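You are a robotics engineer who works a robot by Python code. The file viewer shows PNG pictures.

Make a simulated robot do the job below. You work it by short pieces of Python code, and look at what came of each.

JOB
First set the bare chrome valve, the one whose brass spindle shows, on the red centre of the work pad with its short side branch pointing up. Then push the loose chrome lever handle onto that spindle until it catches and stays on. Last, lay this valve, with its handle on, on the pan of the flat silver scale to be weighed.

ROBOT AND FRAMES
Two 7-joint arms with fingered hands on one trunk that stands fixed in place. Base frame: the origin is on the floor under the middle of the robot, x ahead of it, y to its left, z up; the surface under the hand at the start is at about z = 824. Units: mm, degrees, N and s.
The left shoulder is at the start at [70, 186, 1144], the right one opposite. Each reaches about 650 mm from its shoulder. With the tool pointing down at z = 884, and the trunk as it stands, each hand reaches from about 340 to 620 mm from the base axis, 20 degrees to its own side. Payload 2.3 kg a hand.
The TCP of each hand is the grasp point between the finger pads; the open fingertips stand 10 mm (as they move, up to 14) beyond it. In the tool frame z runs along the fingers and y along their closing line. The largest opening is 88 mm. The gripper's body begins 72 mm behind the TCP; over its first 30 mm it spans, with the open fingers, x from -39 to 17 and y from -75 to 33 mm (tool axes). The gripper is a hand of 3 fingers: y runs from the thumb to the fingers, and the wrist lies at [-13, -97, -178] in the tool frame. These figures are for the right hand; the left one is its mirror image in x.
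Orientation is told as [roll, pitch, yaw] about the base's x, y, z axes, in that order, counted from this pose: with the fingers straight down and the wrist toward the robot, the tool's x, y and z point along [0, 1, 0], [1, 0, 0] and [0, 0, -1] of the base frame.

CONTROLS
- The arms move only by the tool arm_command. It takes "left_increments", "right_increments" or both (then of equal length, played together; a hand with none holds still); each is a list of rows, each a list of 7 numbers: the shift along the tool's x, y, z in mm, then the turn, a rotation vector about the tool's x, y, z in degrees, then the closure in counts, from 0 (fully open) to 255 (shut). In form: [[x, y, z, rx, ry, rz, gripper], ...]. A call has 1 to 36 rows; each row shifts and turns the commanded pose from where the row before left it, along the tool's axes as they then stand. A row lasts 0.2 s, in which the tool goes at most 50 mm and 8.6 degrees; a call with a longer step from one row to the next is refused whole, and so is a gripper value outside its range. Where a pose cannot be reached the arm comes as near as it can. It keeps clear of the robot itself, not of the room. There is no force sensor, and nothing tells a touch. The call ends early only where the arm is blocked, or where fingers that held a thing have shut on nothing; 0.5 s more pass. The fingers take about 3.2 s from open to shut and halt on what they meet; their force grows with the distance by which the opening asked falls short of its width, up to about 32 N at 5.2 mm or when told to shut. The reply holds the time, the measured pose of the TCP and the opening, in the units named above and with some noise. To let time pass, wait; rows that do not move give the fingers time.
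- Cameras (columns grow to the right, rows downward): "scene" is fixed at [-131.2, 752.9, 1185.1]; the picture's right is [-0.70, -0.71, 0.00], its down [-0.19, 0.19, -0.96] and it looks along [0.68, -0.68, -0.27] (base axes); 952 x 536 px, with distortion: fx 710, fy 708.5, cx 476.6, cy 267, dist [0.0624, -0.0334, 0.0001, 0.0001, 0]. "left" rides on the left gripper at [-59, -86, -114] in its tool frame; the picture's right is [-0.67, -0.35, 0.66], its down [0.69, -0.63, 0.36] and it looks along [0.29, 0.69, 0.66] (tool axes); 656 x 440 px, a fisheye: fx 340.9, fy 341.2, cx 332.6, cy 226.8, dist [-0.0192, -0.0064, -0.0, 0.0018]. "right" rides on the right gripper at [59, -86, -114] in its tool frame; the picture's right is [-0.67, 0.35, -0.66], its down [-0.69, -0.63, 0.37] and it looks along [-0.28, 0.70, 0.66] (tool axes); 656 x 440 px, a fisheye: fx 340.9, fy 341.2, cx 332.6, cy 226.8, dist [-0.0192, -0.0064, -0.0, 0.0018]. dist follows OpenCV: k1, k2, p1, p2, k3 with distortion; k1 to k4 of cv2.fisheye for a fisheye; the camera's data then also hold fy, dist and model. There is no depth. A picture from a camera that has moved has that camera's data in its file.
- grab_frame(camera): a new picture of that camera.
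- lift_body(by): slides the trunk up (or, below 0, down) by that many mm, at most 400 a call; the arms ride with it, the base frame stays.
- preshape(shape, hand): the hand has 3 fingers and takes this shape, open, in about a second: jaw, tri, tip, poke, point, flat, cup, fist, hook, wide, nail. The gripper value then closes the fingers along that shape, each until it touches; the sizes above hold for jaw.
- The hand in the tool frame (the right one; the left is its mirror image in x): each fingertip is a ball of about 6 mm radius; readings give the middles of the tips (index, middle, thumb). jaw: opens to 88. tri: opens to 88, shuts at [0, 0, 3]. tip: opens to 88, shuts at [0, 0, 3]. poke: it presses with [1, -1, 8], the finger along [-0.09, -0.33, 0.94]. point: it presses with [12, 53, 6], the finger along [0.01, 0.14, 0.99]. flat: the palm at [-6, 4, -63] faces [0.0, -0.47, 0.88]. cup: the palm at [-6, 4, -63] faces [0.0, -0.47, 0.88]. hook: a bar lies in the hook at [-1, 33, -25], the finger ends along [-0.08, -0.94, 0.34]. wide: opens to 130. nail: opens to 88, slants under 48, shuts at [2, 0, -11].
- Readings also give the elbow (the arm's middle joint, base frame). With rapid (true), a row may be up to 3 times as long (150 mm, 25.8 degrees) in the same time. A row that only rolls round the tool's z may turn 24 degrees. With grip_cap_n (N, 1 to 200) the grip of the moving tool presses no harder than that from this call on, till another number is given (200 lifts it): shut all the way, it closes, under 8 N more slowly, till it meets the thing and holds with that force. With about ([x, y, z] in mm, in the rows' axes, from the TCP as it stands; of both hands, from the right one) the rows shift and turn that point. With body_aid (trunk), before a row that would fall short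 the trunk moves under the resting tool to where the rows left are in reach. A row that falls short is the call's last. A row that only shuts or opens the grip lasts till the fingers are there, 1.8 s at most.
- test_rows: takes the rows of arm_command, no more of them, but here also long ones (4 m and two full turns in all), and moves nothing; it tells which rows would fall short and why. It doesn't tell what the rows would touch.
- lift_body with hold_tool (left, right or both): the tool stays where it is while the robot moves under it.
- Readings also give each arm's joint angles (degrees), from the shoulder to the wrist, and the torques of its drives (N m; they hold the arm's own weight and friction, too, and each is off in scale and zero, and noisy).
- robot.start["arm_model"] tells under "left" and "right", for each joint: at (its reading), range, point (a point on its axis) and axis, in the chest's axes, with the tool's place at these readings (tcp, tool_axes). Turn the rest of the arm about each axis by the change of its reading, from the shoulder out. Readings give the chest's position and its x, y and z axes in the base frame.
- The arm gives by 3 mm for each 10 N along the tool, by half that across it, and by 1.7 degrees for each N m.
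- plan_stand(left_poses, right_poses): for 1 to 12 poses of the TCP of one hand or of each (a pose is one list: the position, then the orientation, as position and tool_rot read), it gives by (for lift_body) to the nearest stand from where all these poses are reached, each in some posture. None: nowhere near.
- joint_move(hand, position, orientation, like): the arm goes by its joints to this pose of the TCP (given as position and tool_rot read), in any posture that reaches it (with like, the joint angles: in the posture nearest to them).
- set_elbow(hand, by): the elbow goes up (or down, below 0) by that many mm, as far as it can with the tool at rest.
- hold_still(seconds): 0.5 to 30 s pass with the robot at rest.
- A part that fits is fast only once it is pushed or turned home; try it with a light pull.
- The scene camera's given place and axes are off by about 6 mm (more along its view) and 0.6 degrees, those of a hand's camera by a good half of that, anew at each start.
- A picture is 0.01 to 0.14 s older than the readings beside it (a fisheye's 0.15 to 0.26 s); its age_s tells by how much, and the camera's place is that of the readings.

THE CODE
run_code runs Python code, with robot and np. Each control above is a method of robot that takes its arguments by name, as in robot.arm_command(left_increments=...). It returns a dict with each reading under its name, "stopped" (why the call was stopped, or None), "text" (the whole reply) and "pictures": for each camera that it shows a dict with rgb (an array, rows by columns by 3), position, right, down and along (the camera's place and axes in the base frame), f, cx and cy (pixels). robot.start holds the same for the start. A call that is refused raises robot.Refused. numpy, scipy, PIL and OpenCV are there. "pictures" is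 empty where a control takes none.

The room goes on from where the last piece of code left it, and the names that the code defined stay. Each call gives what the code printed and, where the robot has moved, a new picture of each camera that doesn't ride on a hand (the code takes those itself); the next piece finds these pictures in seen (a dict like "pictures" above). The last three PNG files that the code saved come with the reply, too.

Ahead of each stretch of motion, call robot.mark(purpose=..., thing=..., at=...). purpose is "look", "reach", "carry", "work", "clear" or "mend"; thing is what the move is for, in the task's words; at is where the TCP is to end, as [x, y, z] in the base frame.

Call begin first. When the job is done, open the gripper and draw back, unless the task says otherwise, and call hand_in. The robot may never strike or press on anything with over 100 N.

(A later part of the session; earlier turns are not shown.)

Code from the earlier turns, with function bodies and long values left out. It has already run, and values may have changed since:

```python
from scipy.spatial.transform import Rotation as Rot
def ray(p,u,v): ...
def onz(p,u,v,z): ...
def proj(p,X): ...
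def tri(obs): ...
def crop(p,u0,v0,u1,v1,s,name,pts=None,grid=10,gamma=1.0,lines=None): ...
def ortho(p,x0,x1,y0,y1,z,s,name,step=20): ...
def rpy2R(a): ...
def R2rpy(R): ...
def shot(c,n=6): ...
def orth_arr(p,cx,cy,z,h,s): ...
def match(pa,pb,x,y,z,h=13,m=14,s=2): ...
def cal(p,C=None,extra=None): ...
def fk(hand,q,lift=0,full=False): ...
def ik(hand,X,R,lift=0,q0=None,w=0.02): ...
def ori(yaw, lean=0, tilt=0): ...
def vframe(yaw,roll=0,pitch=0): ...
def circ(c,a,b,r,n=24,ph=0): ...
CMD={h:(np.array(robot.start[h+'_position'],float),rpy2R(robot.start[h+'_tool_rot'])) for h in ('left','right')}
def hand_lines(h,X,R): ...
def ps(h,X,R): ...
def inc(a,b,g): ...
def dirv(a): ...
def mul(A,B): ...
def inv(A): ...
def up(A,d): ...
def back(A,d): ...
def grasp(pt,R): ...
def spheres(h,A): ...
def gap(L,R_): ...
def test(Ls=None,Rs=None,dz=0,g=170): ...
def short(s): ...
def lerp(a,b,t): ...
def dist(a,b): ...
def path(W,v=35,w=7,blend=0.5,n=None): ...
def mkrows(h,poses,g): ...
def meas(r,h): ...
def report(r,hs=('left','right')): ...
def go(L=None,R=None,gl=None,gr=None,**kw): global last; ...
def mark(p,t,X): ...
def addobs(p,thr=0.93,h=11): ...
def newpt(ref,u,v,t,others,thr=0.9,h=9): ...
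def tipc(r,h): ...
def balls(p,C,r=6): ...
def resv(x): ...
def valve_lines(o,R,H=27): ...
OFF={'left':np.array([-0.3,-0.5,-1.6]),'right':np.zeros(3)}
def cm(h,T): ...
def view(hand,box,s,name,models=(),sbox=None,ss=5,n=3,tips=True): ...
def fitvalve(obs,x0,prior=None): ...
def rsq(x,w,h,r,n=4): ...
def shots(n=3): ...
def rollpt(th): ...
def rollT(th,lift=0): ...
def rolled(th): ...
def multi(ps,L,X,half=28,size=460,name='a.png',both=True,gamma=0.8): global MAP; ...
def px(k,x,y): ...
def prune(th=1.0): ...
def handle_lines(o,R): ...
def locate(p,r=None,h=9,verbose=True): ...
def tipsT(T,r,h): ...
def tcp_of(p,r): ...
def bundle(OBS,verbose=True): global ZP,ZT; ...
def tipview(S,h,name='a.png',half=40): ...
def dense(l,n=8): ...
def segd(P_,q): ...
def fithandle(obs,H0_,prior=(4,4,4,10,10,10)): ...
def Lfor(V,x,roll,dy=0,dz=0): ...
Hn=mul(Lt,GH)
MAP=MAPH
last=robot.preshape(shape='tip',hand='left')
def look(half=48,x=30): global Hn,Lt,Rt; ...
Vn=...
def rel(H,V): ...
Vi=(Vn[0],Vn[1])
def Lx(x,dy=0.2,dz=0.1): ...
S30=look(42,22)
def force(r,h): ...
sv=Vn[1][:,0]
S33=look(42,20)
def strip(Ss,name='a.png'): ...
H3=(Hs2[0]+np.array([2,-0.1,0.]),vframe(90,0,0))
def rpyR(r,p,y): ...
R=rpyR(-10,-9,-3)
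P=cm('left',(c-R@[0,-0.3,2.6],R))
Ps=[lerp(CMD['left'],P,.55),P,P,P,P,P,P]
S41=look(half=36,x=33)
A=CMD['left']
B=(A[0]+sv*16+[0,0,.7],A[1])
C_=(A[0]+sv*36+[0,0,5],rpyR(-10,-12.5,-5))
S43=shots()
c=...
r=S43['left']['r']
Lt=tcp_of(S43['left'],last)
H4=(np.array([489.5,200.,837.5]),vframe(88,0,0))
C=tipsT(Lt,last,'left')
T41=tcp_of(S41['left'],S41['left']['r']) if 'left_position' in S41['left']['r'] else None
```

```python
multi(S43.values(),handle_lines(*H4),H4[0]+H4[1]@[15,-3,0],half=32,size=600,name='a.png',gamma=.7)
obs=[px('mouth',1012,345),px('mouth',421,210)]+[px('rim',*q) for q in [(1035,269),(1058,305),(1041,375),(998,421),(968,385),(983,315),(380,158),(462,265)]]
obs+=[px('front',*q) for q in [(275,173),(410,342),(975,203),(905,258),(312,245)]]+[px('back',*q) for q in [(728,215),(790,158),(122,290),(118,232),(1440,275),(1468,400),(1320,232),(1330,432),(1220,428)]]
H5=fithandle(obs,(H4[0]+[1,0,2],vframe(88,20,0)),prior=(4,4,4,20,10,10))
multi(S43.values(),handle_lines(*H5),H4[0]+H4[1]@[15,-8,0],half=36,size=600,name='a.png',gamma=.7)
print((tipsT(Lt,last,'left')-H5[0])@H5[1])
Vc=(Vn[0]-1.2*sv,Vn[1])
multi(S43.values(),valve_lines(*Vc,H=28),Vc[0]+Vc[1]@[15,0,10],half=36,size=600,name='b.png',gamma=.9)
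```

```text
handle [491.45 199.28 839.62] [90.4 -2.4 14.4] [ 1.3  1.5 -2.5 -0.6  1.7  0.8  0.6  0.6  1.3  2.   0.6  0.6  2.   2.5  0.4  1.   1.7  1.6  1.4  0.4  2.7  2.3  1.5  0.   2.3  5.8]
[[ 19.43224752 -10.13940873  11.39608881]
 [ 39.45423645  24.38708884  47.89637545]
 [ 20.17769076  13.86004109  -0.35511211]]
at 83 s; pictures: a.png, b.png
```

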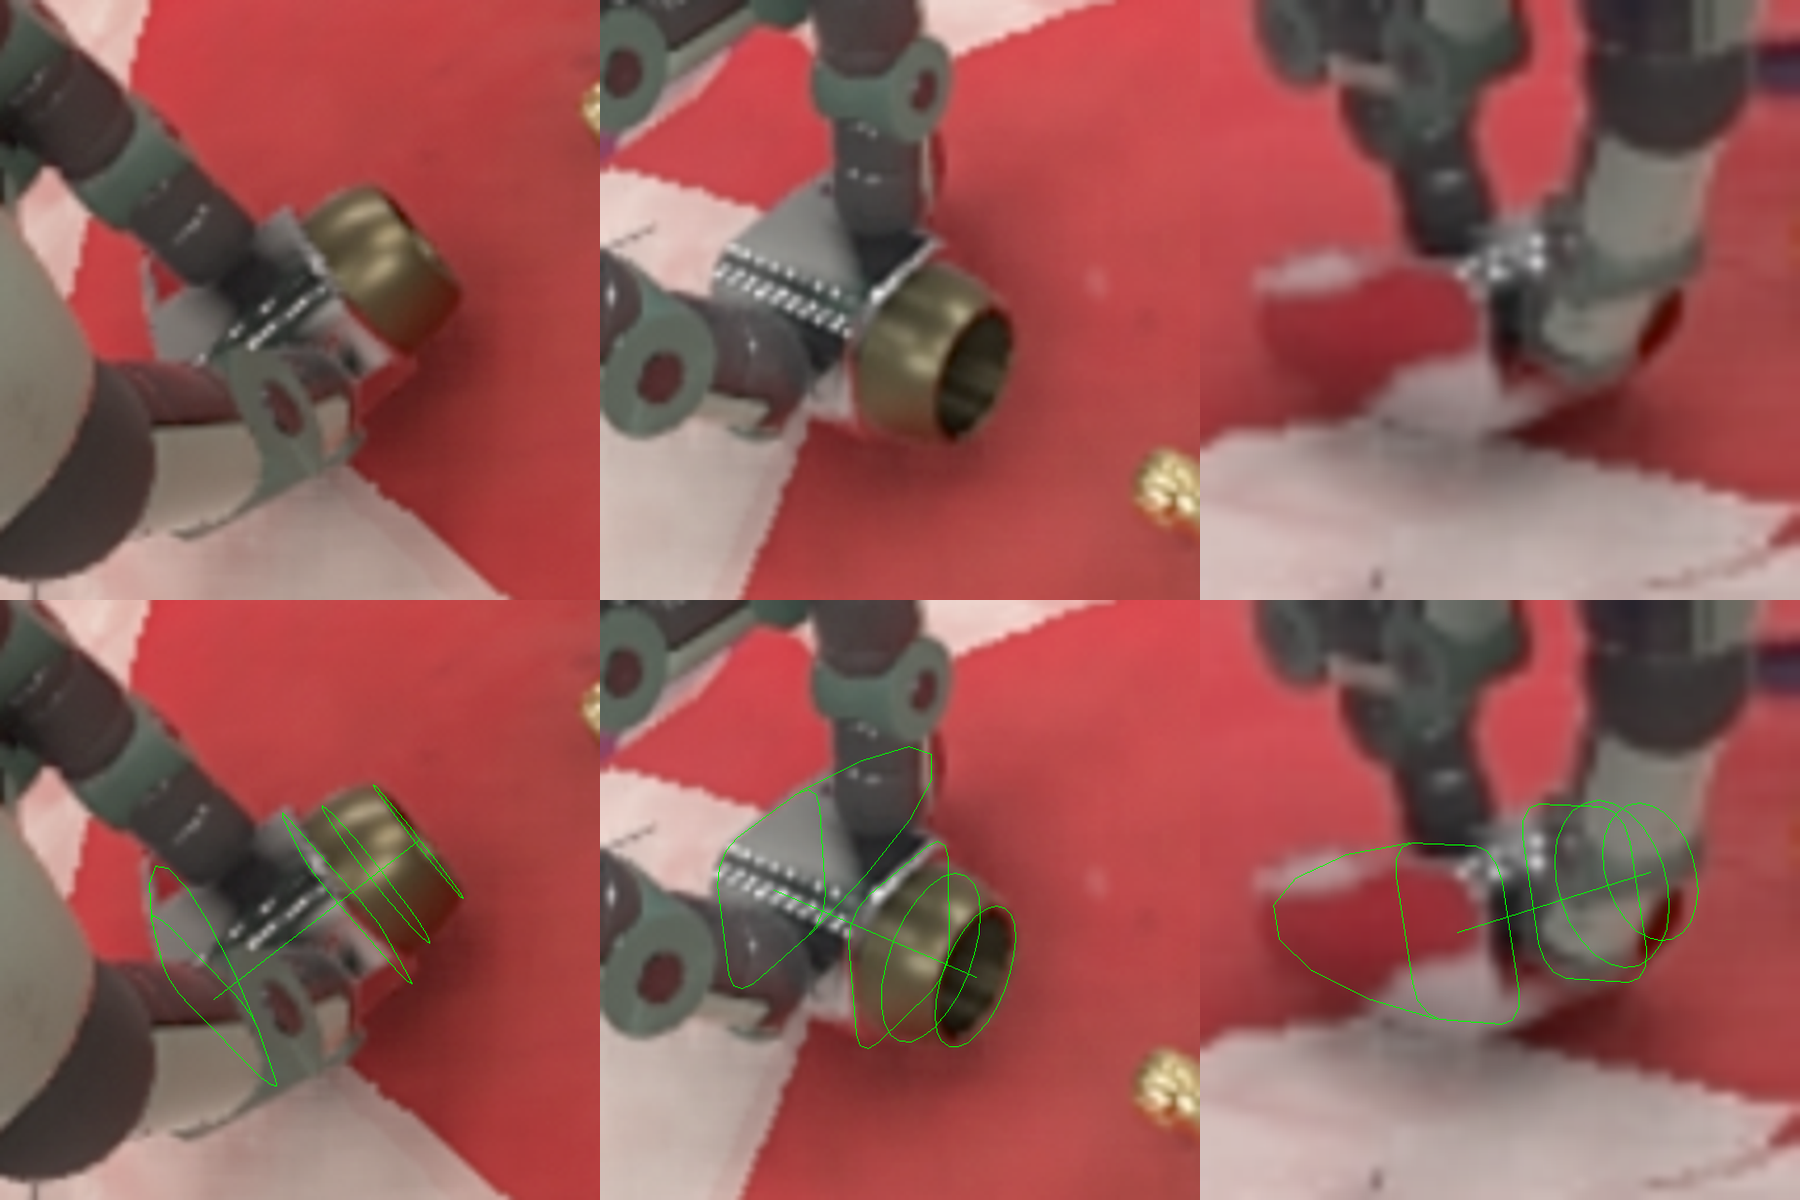

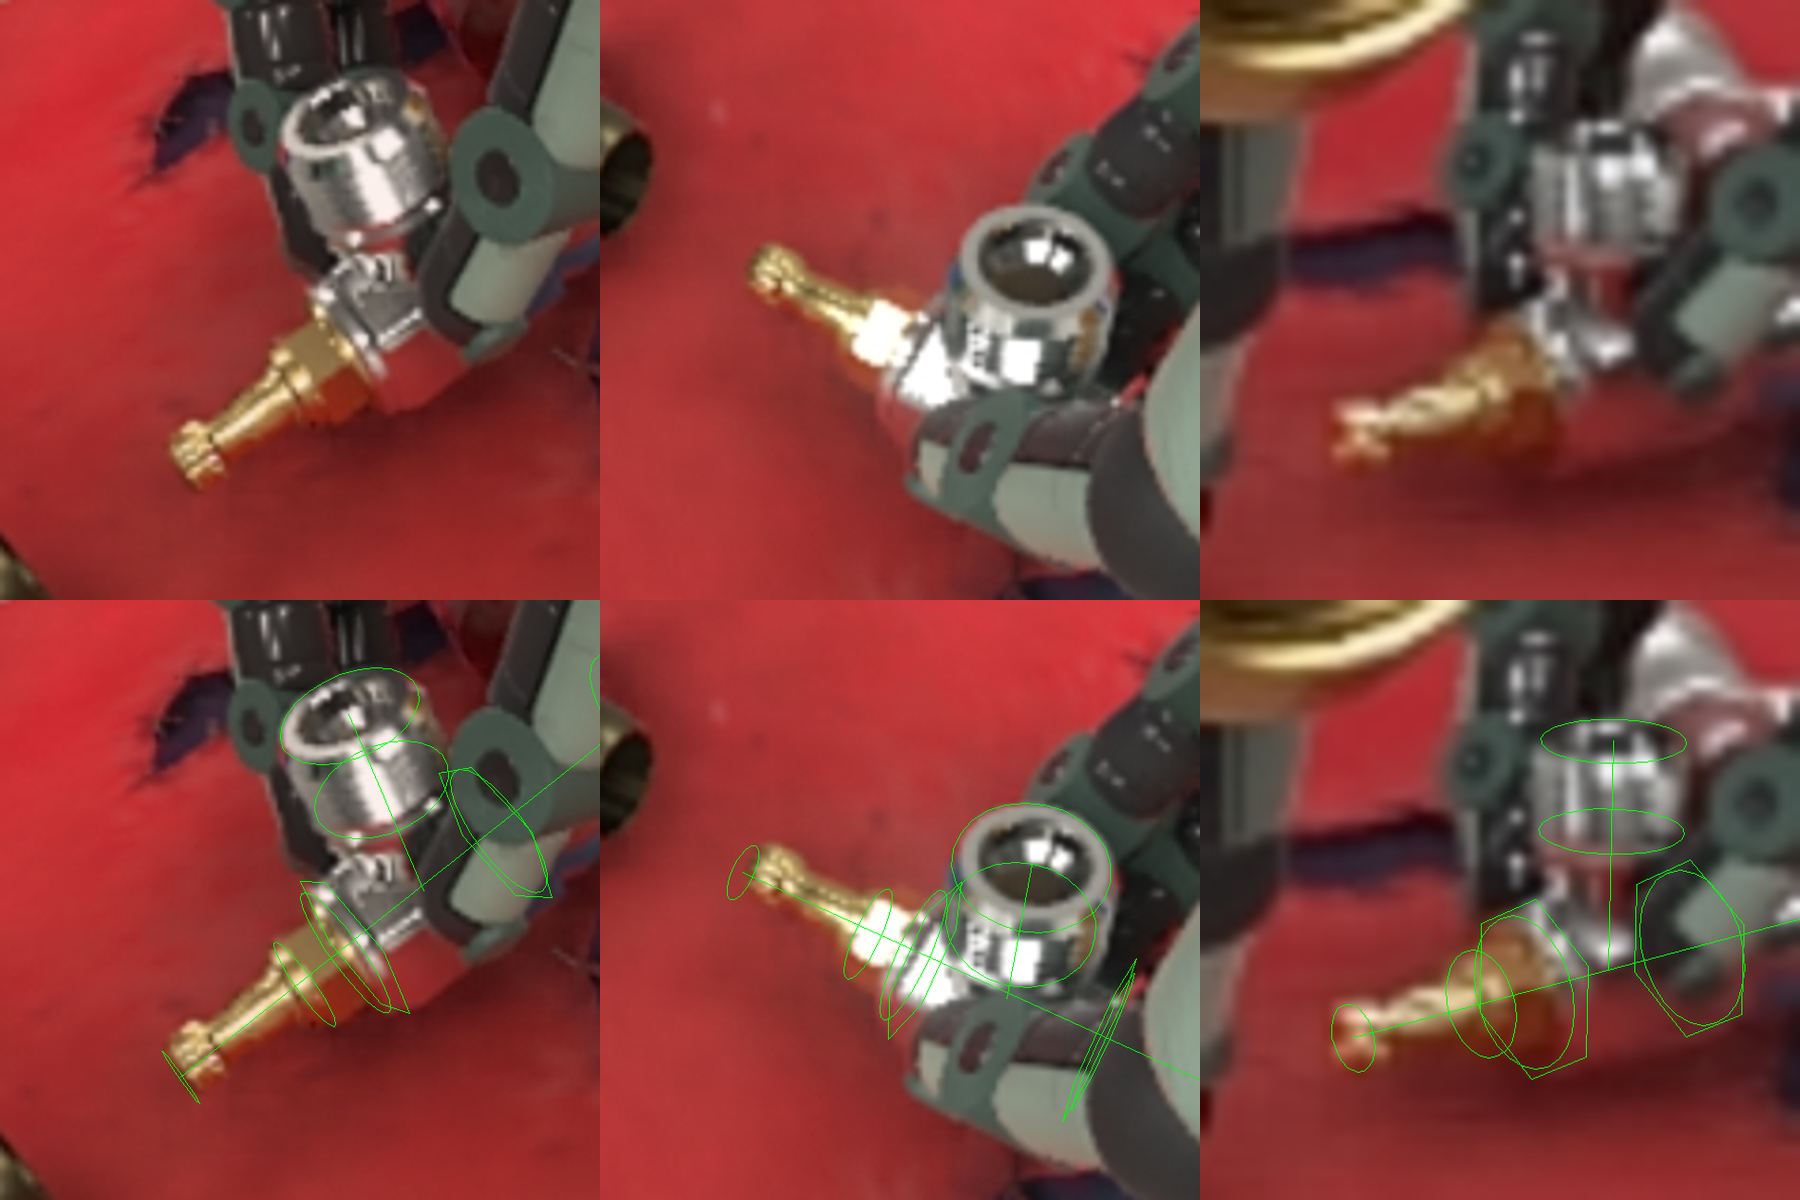

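```python
OFF['left']=Lt[0]-CMD['left'][0]; print(OFF['left'])
H6=(np.array([489.8,199.3,837.45]),vframe(90,0,0))
R=rpyR(-10,-12.5,-2.5); c=H6[0]+H6[1]@[19.3,0,0]; P=cm('left',(c-R@[0,0.3,2.4],R)); A=CMD['left']
print(A[0],P[0])
mark('mend','lever handle',P[0])
go(L=[lerp(A,P,.1),lerp(A,P,.2),lerp(A,P,.6),P],gl=[178,174,174,174])
S44=shots()
for c in ('left','right'): locate(S44[c])
Lt=tcp_of(S44['left'],last); print(Lt[0]-CMD['left'][0]); print((tipsT(Lt,last,'left')-H6[0])@H6[1])
multi(S44.values(),handle_lines(*H6),H6[0]+H6[1]@[15,-5,0],half=32,size=600,name='a.png',gamma=.7)
```

```text
[ 0.90808023 -0.38068446  0.17826457]
[489.26279892 220.12047506 847.60062261] [488.10641187 219.43213314 839.51431685]
t 84.5 stopped None chest [4.3, 2.7, 1073.0]
left [488.6 219.6 839. ] [-10.1, -12.4, -2.6] err [ 0.5  0.2 -0.5] [-0.1  0.1 -0.1] w 26.9 
  tips [[-0.3, 18.3, 3.2], [7.1, -2.7, -46.1], [-0.2, -19.3, 1.9]] 
  q [125.1, 30.7, 6.2, 103.8, -25.8, 23.3, -3.4] tq [5.42, -2.64, 1.41, -0.69, -0.05, 0.56, 0.02]
left 10 pts extra [ 0.3  -0.23  0.56 -0.03  0.07  0.1 ] med 0.15
right 12 pts extra [ 0.07 -0.19  1.   -0.03 -0.05  0.14] med 0.09
[1.12168448 1.07028266 0.46822   ]
[[ 19.48097551 -17.90750887   3.40886796]
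 [ 36.78369503  11.91082272  45.09499274]
 [ 21.53985273  19.04053359  -3.37811831]]
at 84 s; pictures: scene, a.png
```

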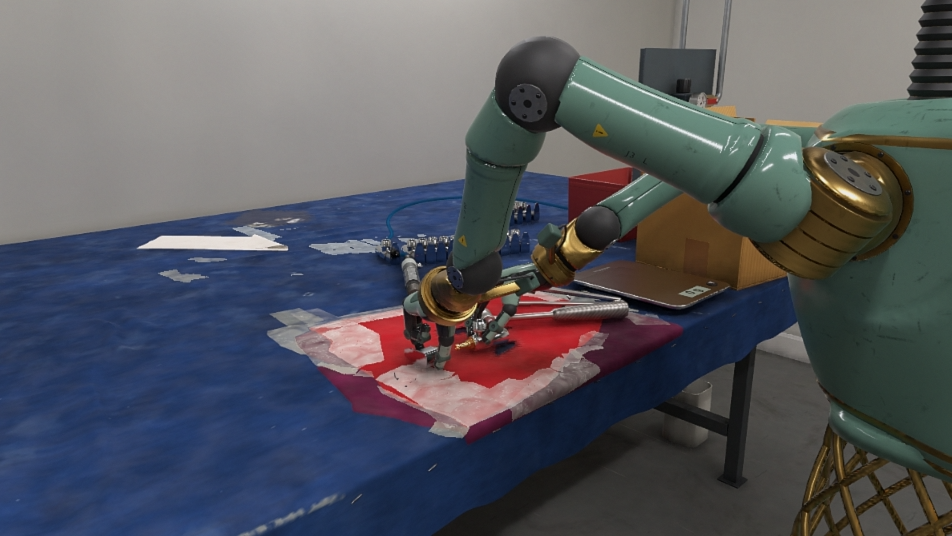

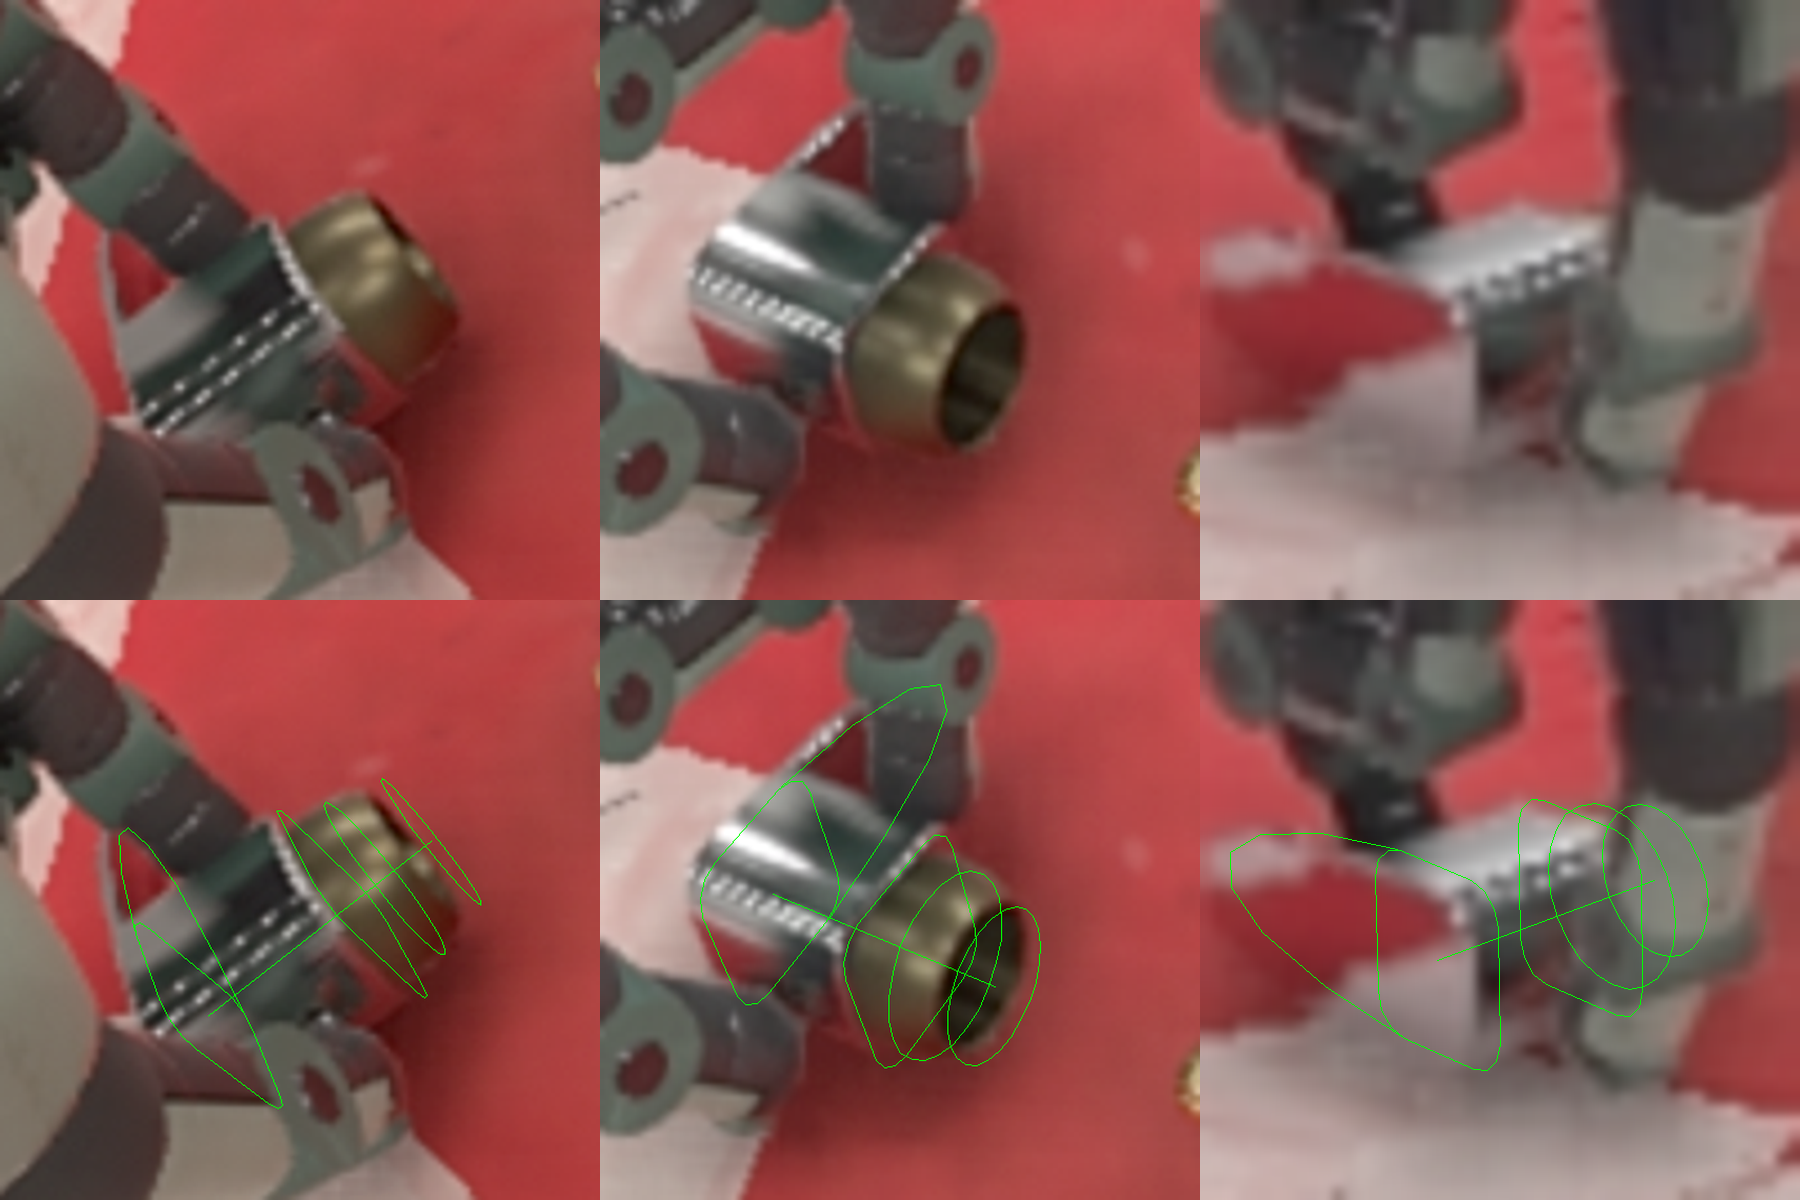

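```python
A=CMD['left']; P=(A[0]+[1.2,0,-0.7],A[1])
mark('mend','lever handle',P[0])
go(L=[P]*5,gl=[192,255,255,255,255],grip_cap_n=12)
S45=shots()
for c in ('left','right'): locate(S45[c])
H6=(np.array([491,200.8,837.45]),vframe(90,0,0))
Lt=tcp_of(S45['left'],last); print(Lt[0]-CMD['left'][0]); print((tipsT(Lt,last,'left')-H6[0])@H6[1])
print(force(last,'left'),force(last,'right'))
multi(S45.values(),valve_lines(*Vc,H=28),Vc[0]+Vc[1]@[15,0,10],half=32,size=600,name='b.png',gamma=.9); MV=MAP
multi(S45.values(),handle_lines(*H6),H6[0]+H6[1]@[15,-5,0],half=32,size=600,name='a.png',gamma=.7); MH=MAP
```

```text
t 86.3 stopped None chest [4.3, 2.6, 1073.0]
left [490.5 220.6 840.1] [-10.1, -12.3, -2.6] err [1.2 1.2 1.3] [-0.1  0.2 -0.1] w 18.7 
  tips [[-0.4, 14.3, 3.1], [6.5, -3.4, -47.1], [-0.2, -14.1, 2.6]] 
  q [124.9, 30.8, 6.3, 103.5, -26.0, 23.2, -3.4] tq [5.39, -1.7, 1.32, -0.77, -0.05, 0.51, 0.03]
left 9 pts extra [ 0.76 -0.22  0.59 -0.14  0.02 -0.06] med 0.14
right 12 pts extra [ 0.13 -0.18  0.95 -0.04 -0.04  0.15] med 0.11
[-0.12050892  1.35440668  0.26833992]
[[ 18.41488027 -12.7385293    1.73731081]
 [ 35.21435066  14.03512059  45.11806076]
 [ 19.90754863  15.07936007  -3.8112901 ]]
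[-0.6 -0.1 -0.1] [-0.8 -1.  -2.2]
at 86 s; pictures: scene, b.png, a.png
```

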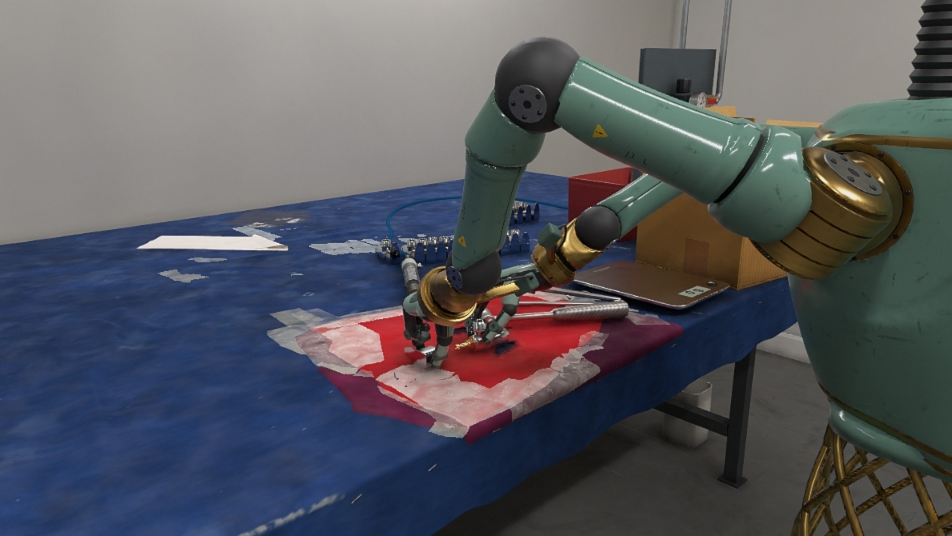

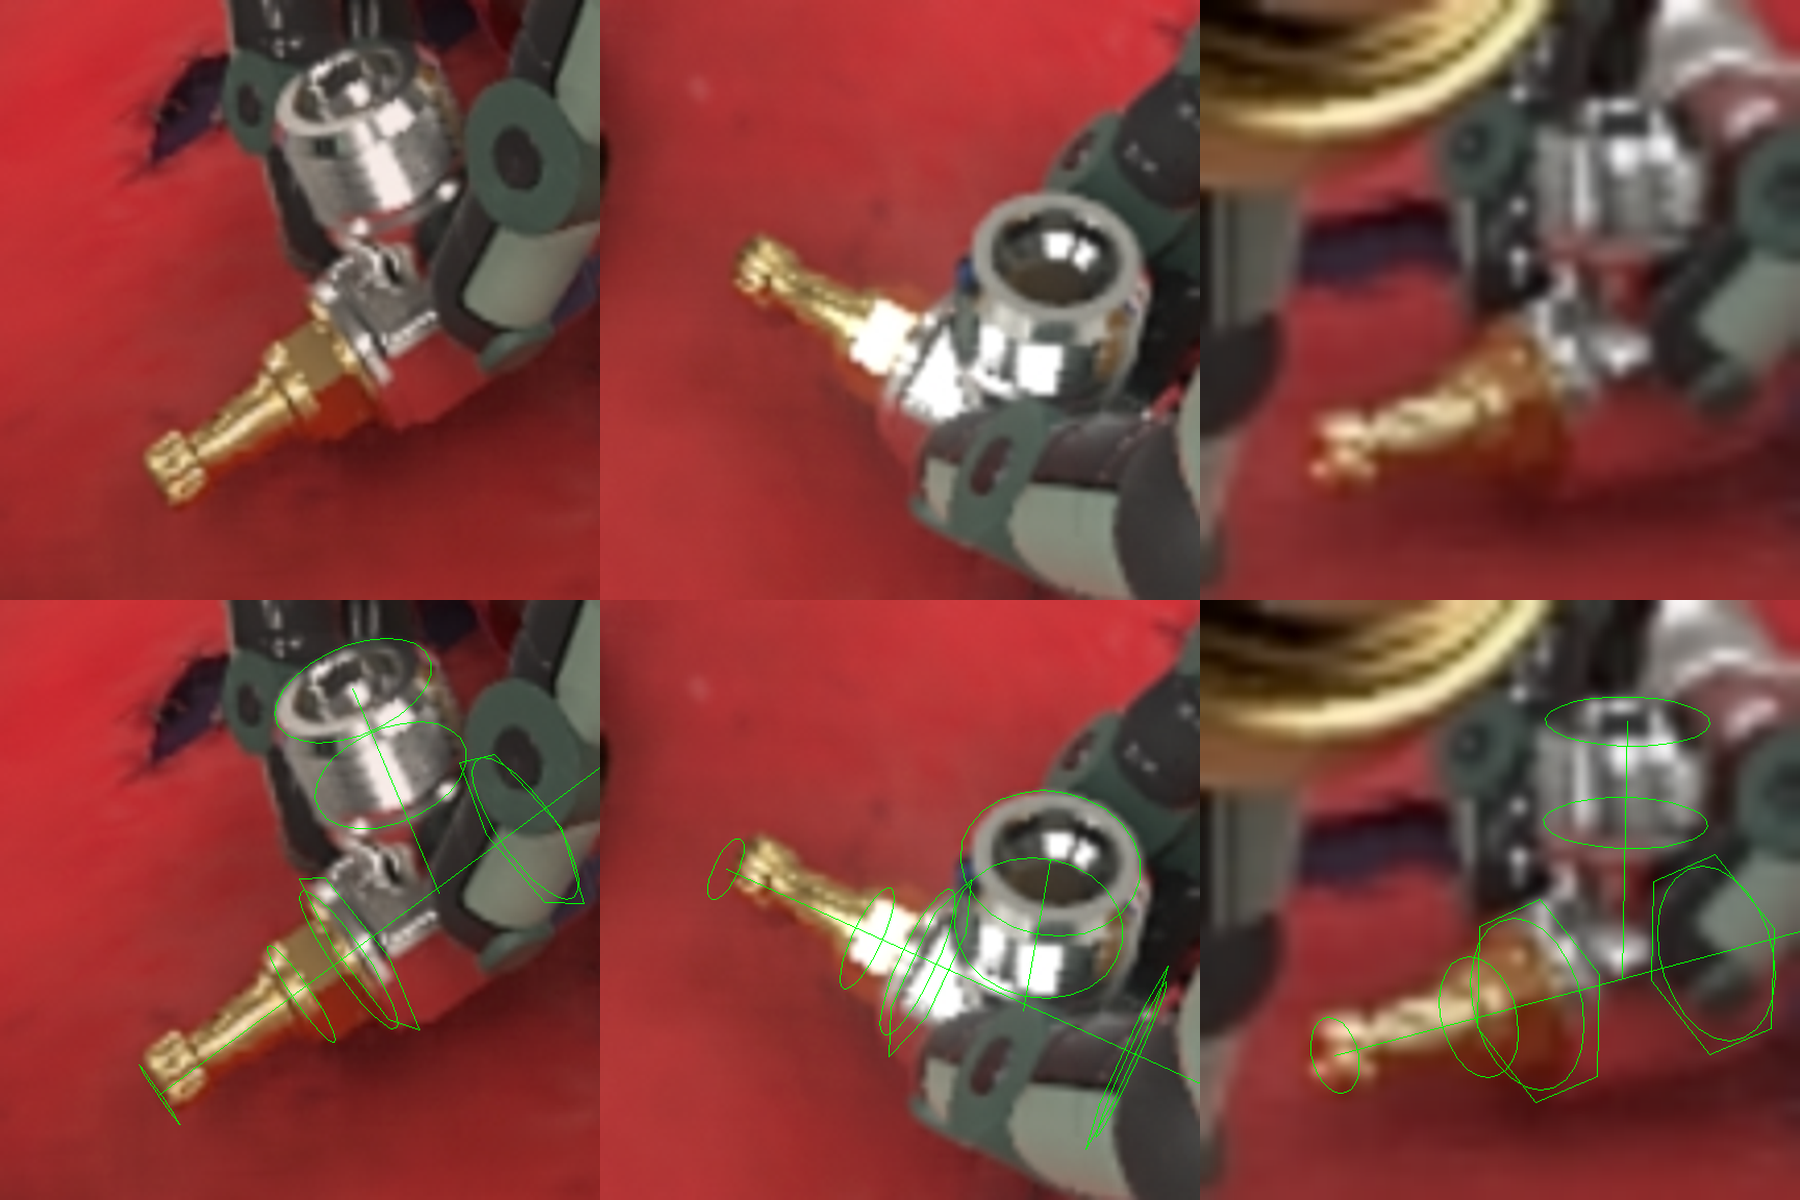

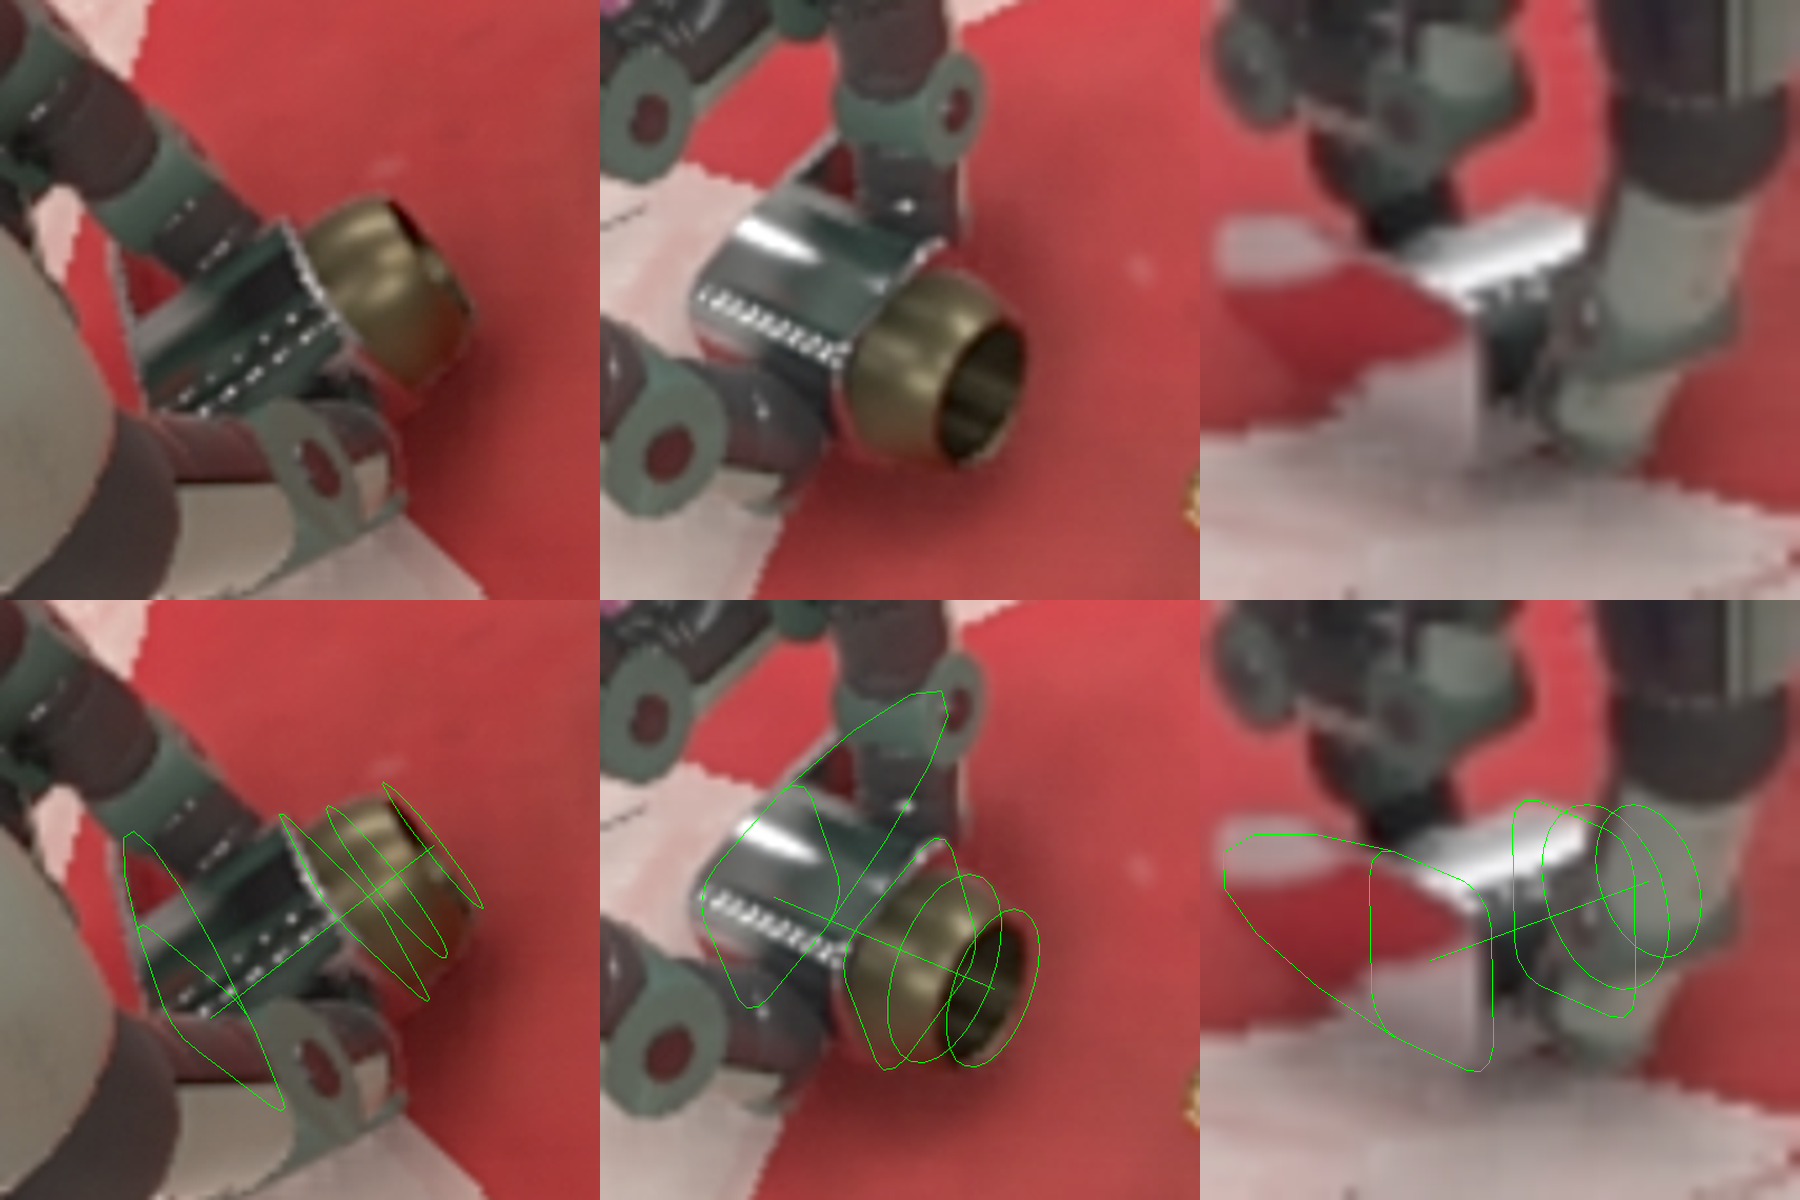

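```python
MAP=MH
obs=[px('mouth',983,388),px('mouth',429,254)]+[px('rim',*q) for q in [(1003,312),(1028,345),(1014,415),(962,465),(936,425),(951,360),(388,198),(472,310)]]
obs+=[px('front',*q) for q in [(283,218),(330,312),(940,238),(840,362)]]+[px('back',*q) for q in [(108,245),(138,360),(148,410),(690,292),(780,180),(838,130),(1215,245),(1260,212),(1475,310),(1475,440)]]
H7=fithandle(obs,(H6[0],vframe(90,-6,0)))
print((tipsT(Lt,last,'left')-H7[0])@H7[1])
MAP=MV
obs=[px('tip',164,474),px('tip',742,260),px('tip',1335,455),px('top',349,87),px('top',1058,255),px('top',1620,118),px([19.5,0,0],301,390),px([35.8,0,0],178,465),px([35.8,0,0],760,266)]
V8=fitvalve(obs,list(Vc[0])+[86,1.5,-2.5],prior=[3,3,1,5,5,3])
print(rel(H7,V8), Vi[0],Rot.from_matrix(Vi[1]).as_euler('ZYX',degrees=True))
multi(S45.values(),valve_lines(*V8,H=28)+handle_lines(*H7),V8[0]+V8[1]@[45,0,5],half=50,size=600,name='a.png',gamma=.8,both=False)
```

```text
handle [490.47 201.69 837.53] [88.6 -2.  -3. ] [ 0.4  0.4 -0.5 -0.3  1.2  0.5  1.   1.3  0.9  1.3  0.4  0.4  0.3  1.6  0.5  1.1  0.8  0.2  1.3  0.7  0.3  0.6  0.4  0.   0.7  0.4]
[[ 17.87583921 -12.89091252   0.36115765]
 [ 35.53365646  11.98660325  44.52280049]
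 [ 18.51846862  15.20880882  -3.74282676]]
valve [483.64 138.12 836.99  82.2    3.37  -1.81] [-1.2  1.4  0.7 -0.1 -0.7 -0.4  0.4 -0.8  0.1  0.1  0.4  0.  -0.  -0.9 -0.2  0.7  0.3  0.7]
(array([63.9,  1.9, -1.5]), array([ 6.4, -0.2, -2.8])) [483.7583273  139.89955864 837.06606301] [85.96461708 -2.49656911  1.48992795]
at 86 s; pictures: a.png
```

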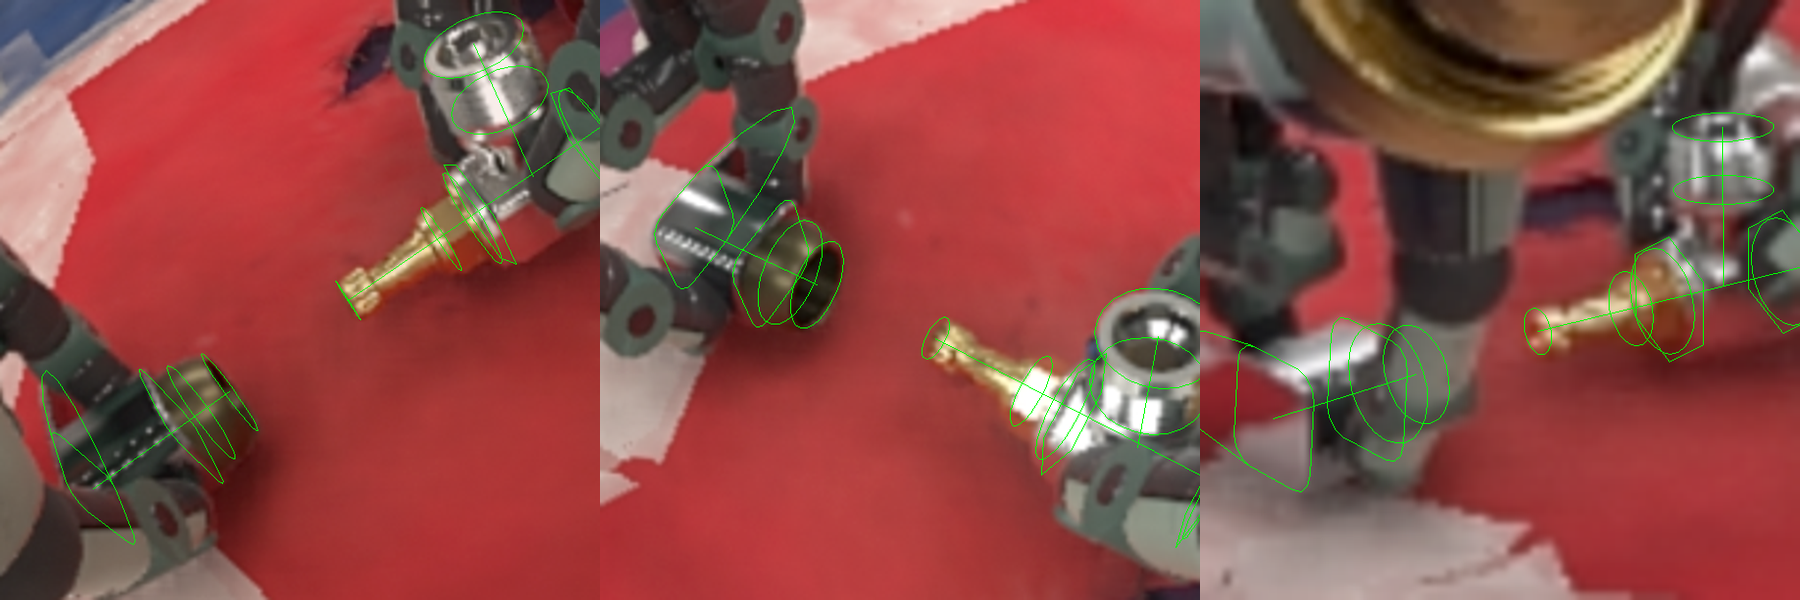

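```python
Vn=(V8[0],vframe(82.7,3,-1.9)); Vi=Vn; sv=Vn[1][:,0]
GH=mul(inv(Lt),H7); OFF['left']=Lt[0]-CMD['left'][0]
def Lx(x,dy=0.,dz=0.,roll=-2.): return cm('left',Lfor(Vi,x,roll,dy,dz))
print(R2rpy(Lx(10)[1]),gap(Lx(5),CMD['right']))
mark('work','lever handle',Lx(33)[0])
go(L=path([CMD['left'],Lx(46,0,.4),Lx(33)],v=6,w=2.5,blend=.3))
S46=look(half=40,x=32); print(rel(Hn,Vn),force(last,'left'),force(last,'right'))
```

```text
[-10.2405057  -11.1786382   -8.37654325] (np.float64(11.6), [18, 18])
t 88.6 stopped None chest [4.3, 2.6, 1073.0]
left [489.9 188.  839.3] [-10.0, -11.2, -8.5] err [ 1.2 -0.6 -0.1] [ 0.2 -0.1 -0.1] w 18.7 
  tips [[-0.4, 14.3, 3.1], [6.9, -1.7, -48.4], [-0.2, -14.1, 2.6]] 
  q [123.6, 28.7, 10.1, 102.3, -28.4, 19.6, -3.3] tq [5.09, -1.39, 1.54, -0.95, -0.08, 0.38, -0.01]
left 8 pts extra [-0.4  -0.69  0.13 -0.33 -0.2  -0.36] med 0.16
right 13 pts extra [ 0.09 -0.19  0.94 -0.05 -0.04  0.15] med 0.13
(array([33.3, -1. , -0.2]), array([ 0.4, -0.1, -1.9])) [-0.5 -0.  -0.8] [ 1.8  1.3 -4.5]
at 89 s; pictures: scene, b.png
```

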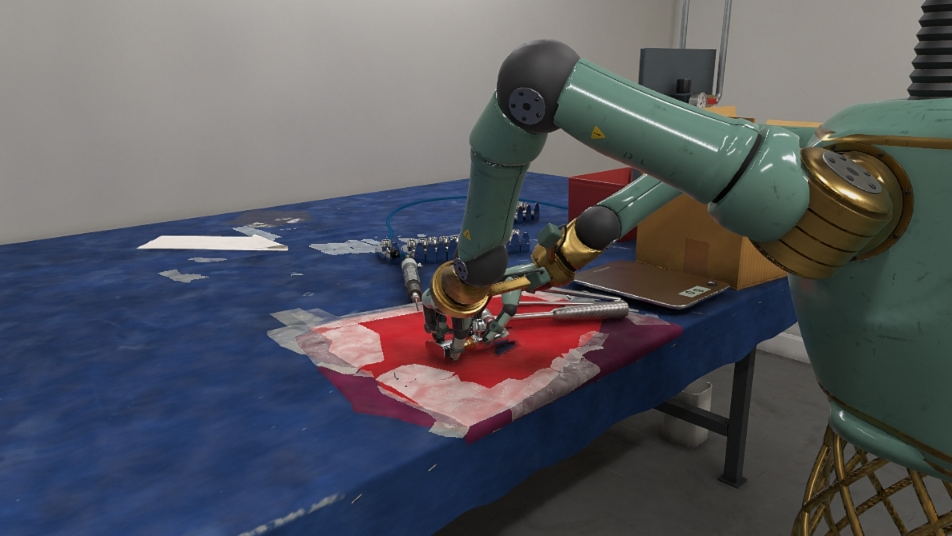

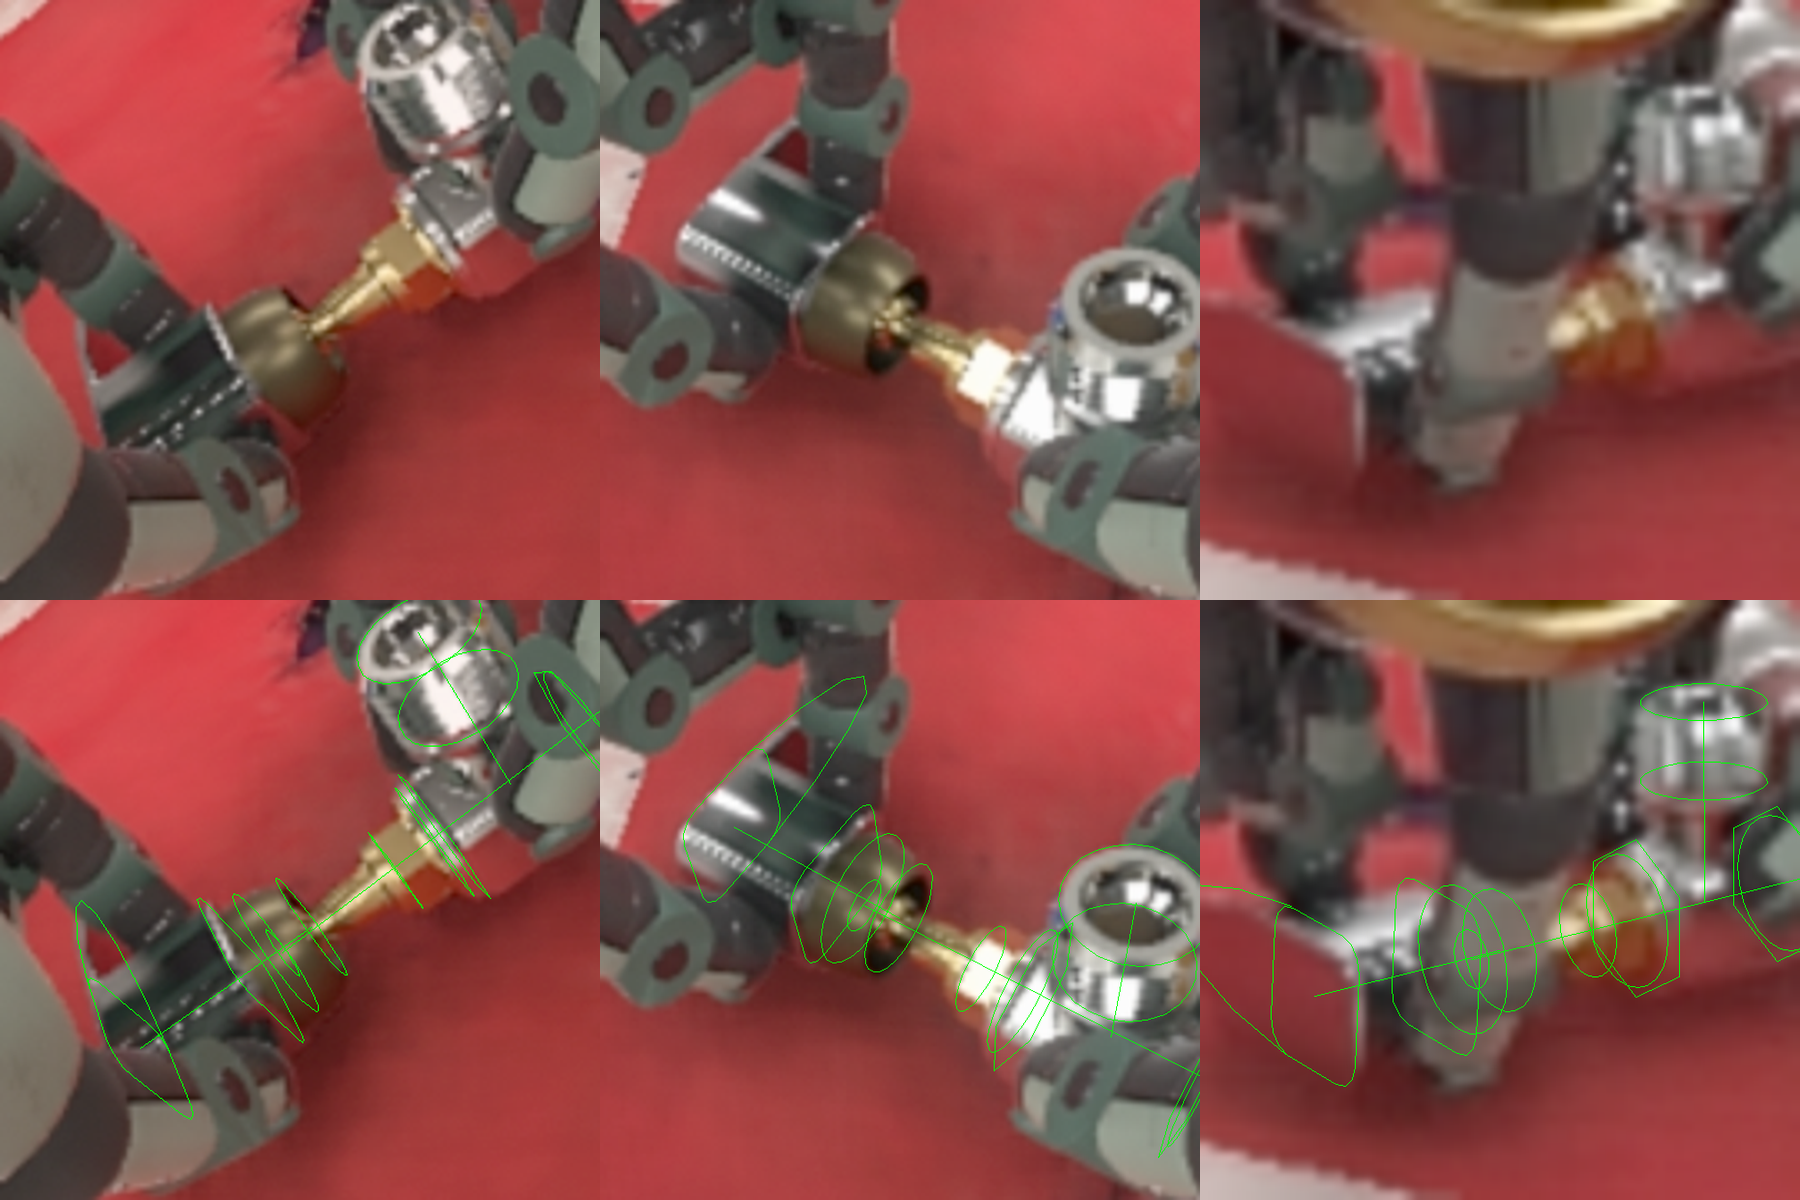

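```python
mark('work','lever handle',Lx(13,.3,0)[0])
go(L=[Lx(x,.3,0) for x in (31,28,25,22.5,20.5,18.5,16.5,14.5,13)],grip_cap_n=24)
S47=look(half=40,x=25); print(rel(Hn,Vn),force(last,'left'),force(last,'right'))
strip([S30,S33,S47])
```

```text
t 90.7 stopped None chest [4.1, 2.9, 1074.1]
left [486.7 169.6 840.5] [-9.9, -11.3, -8.4] err [0.9 0.8 1.8] [ 0.3 -0.2  0. ] w 16.0 
  tips [[-0.4, 14.3, 3.1], [6.9, -1.7, -48.4], [0.7, -13.5, 1.5]] 
  q [124.0, 23.6, 9.5, 104.5, -23.8, 22.8, -3.0] tq [5.37, -3.89, 3.35, 0.03, -0.45, 0.31, 0.16]
left 6 pts extra [-0.26  0.32  0.33 -0.    0.06 -0.05] med 0.18
right 13 pts extra [ 0.38  0.51  0.6   0.   -0.04  0.04] med 0.17
(array([16. , -0.3,  1.1]), array([ 0. , -0.3, -2.1])) [-0.5 -6.1 -1.2] [-0.9  1.2 -0.9]
at 91 s; pictures: scene, b.png, a.png
```

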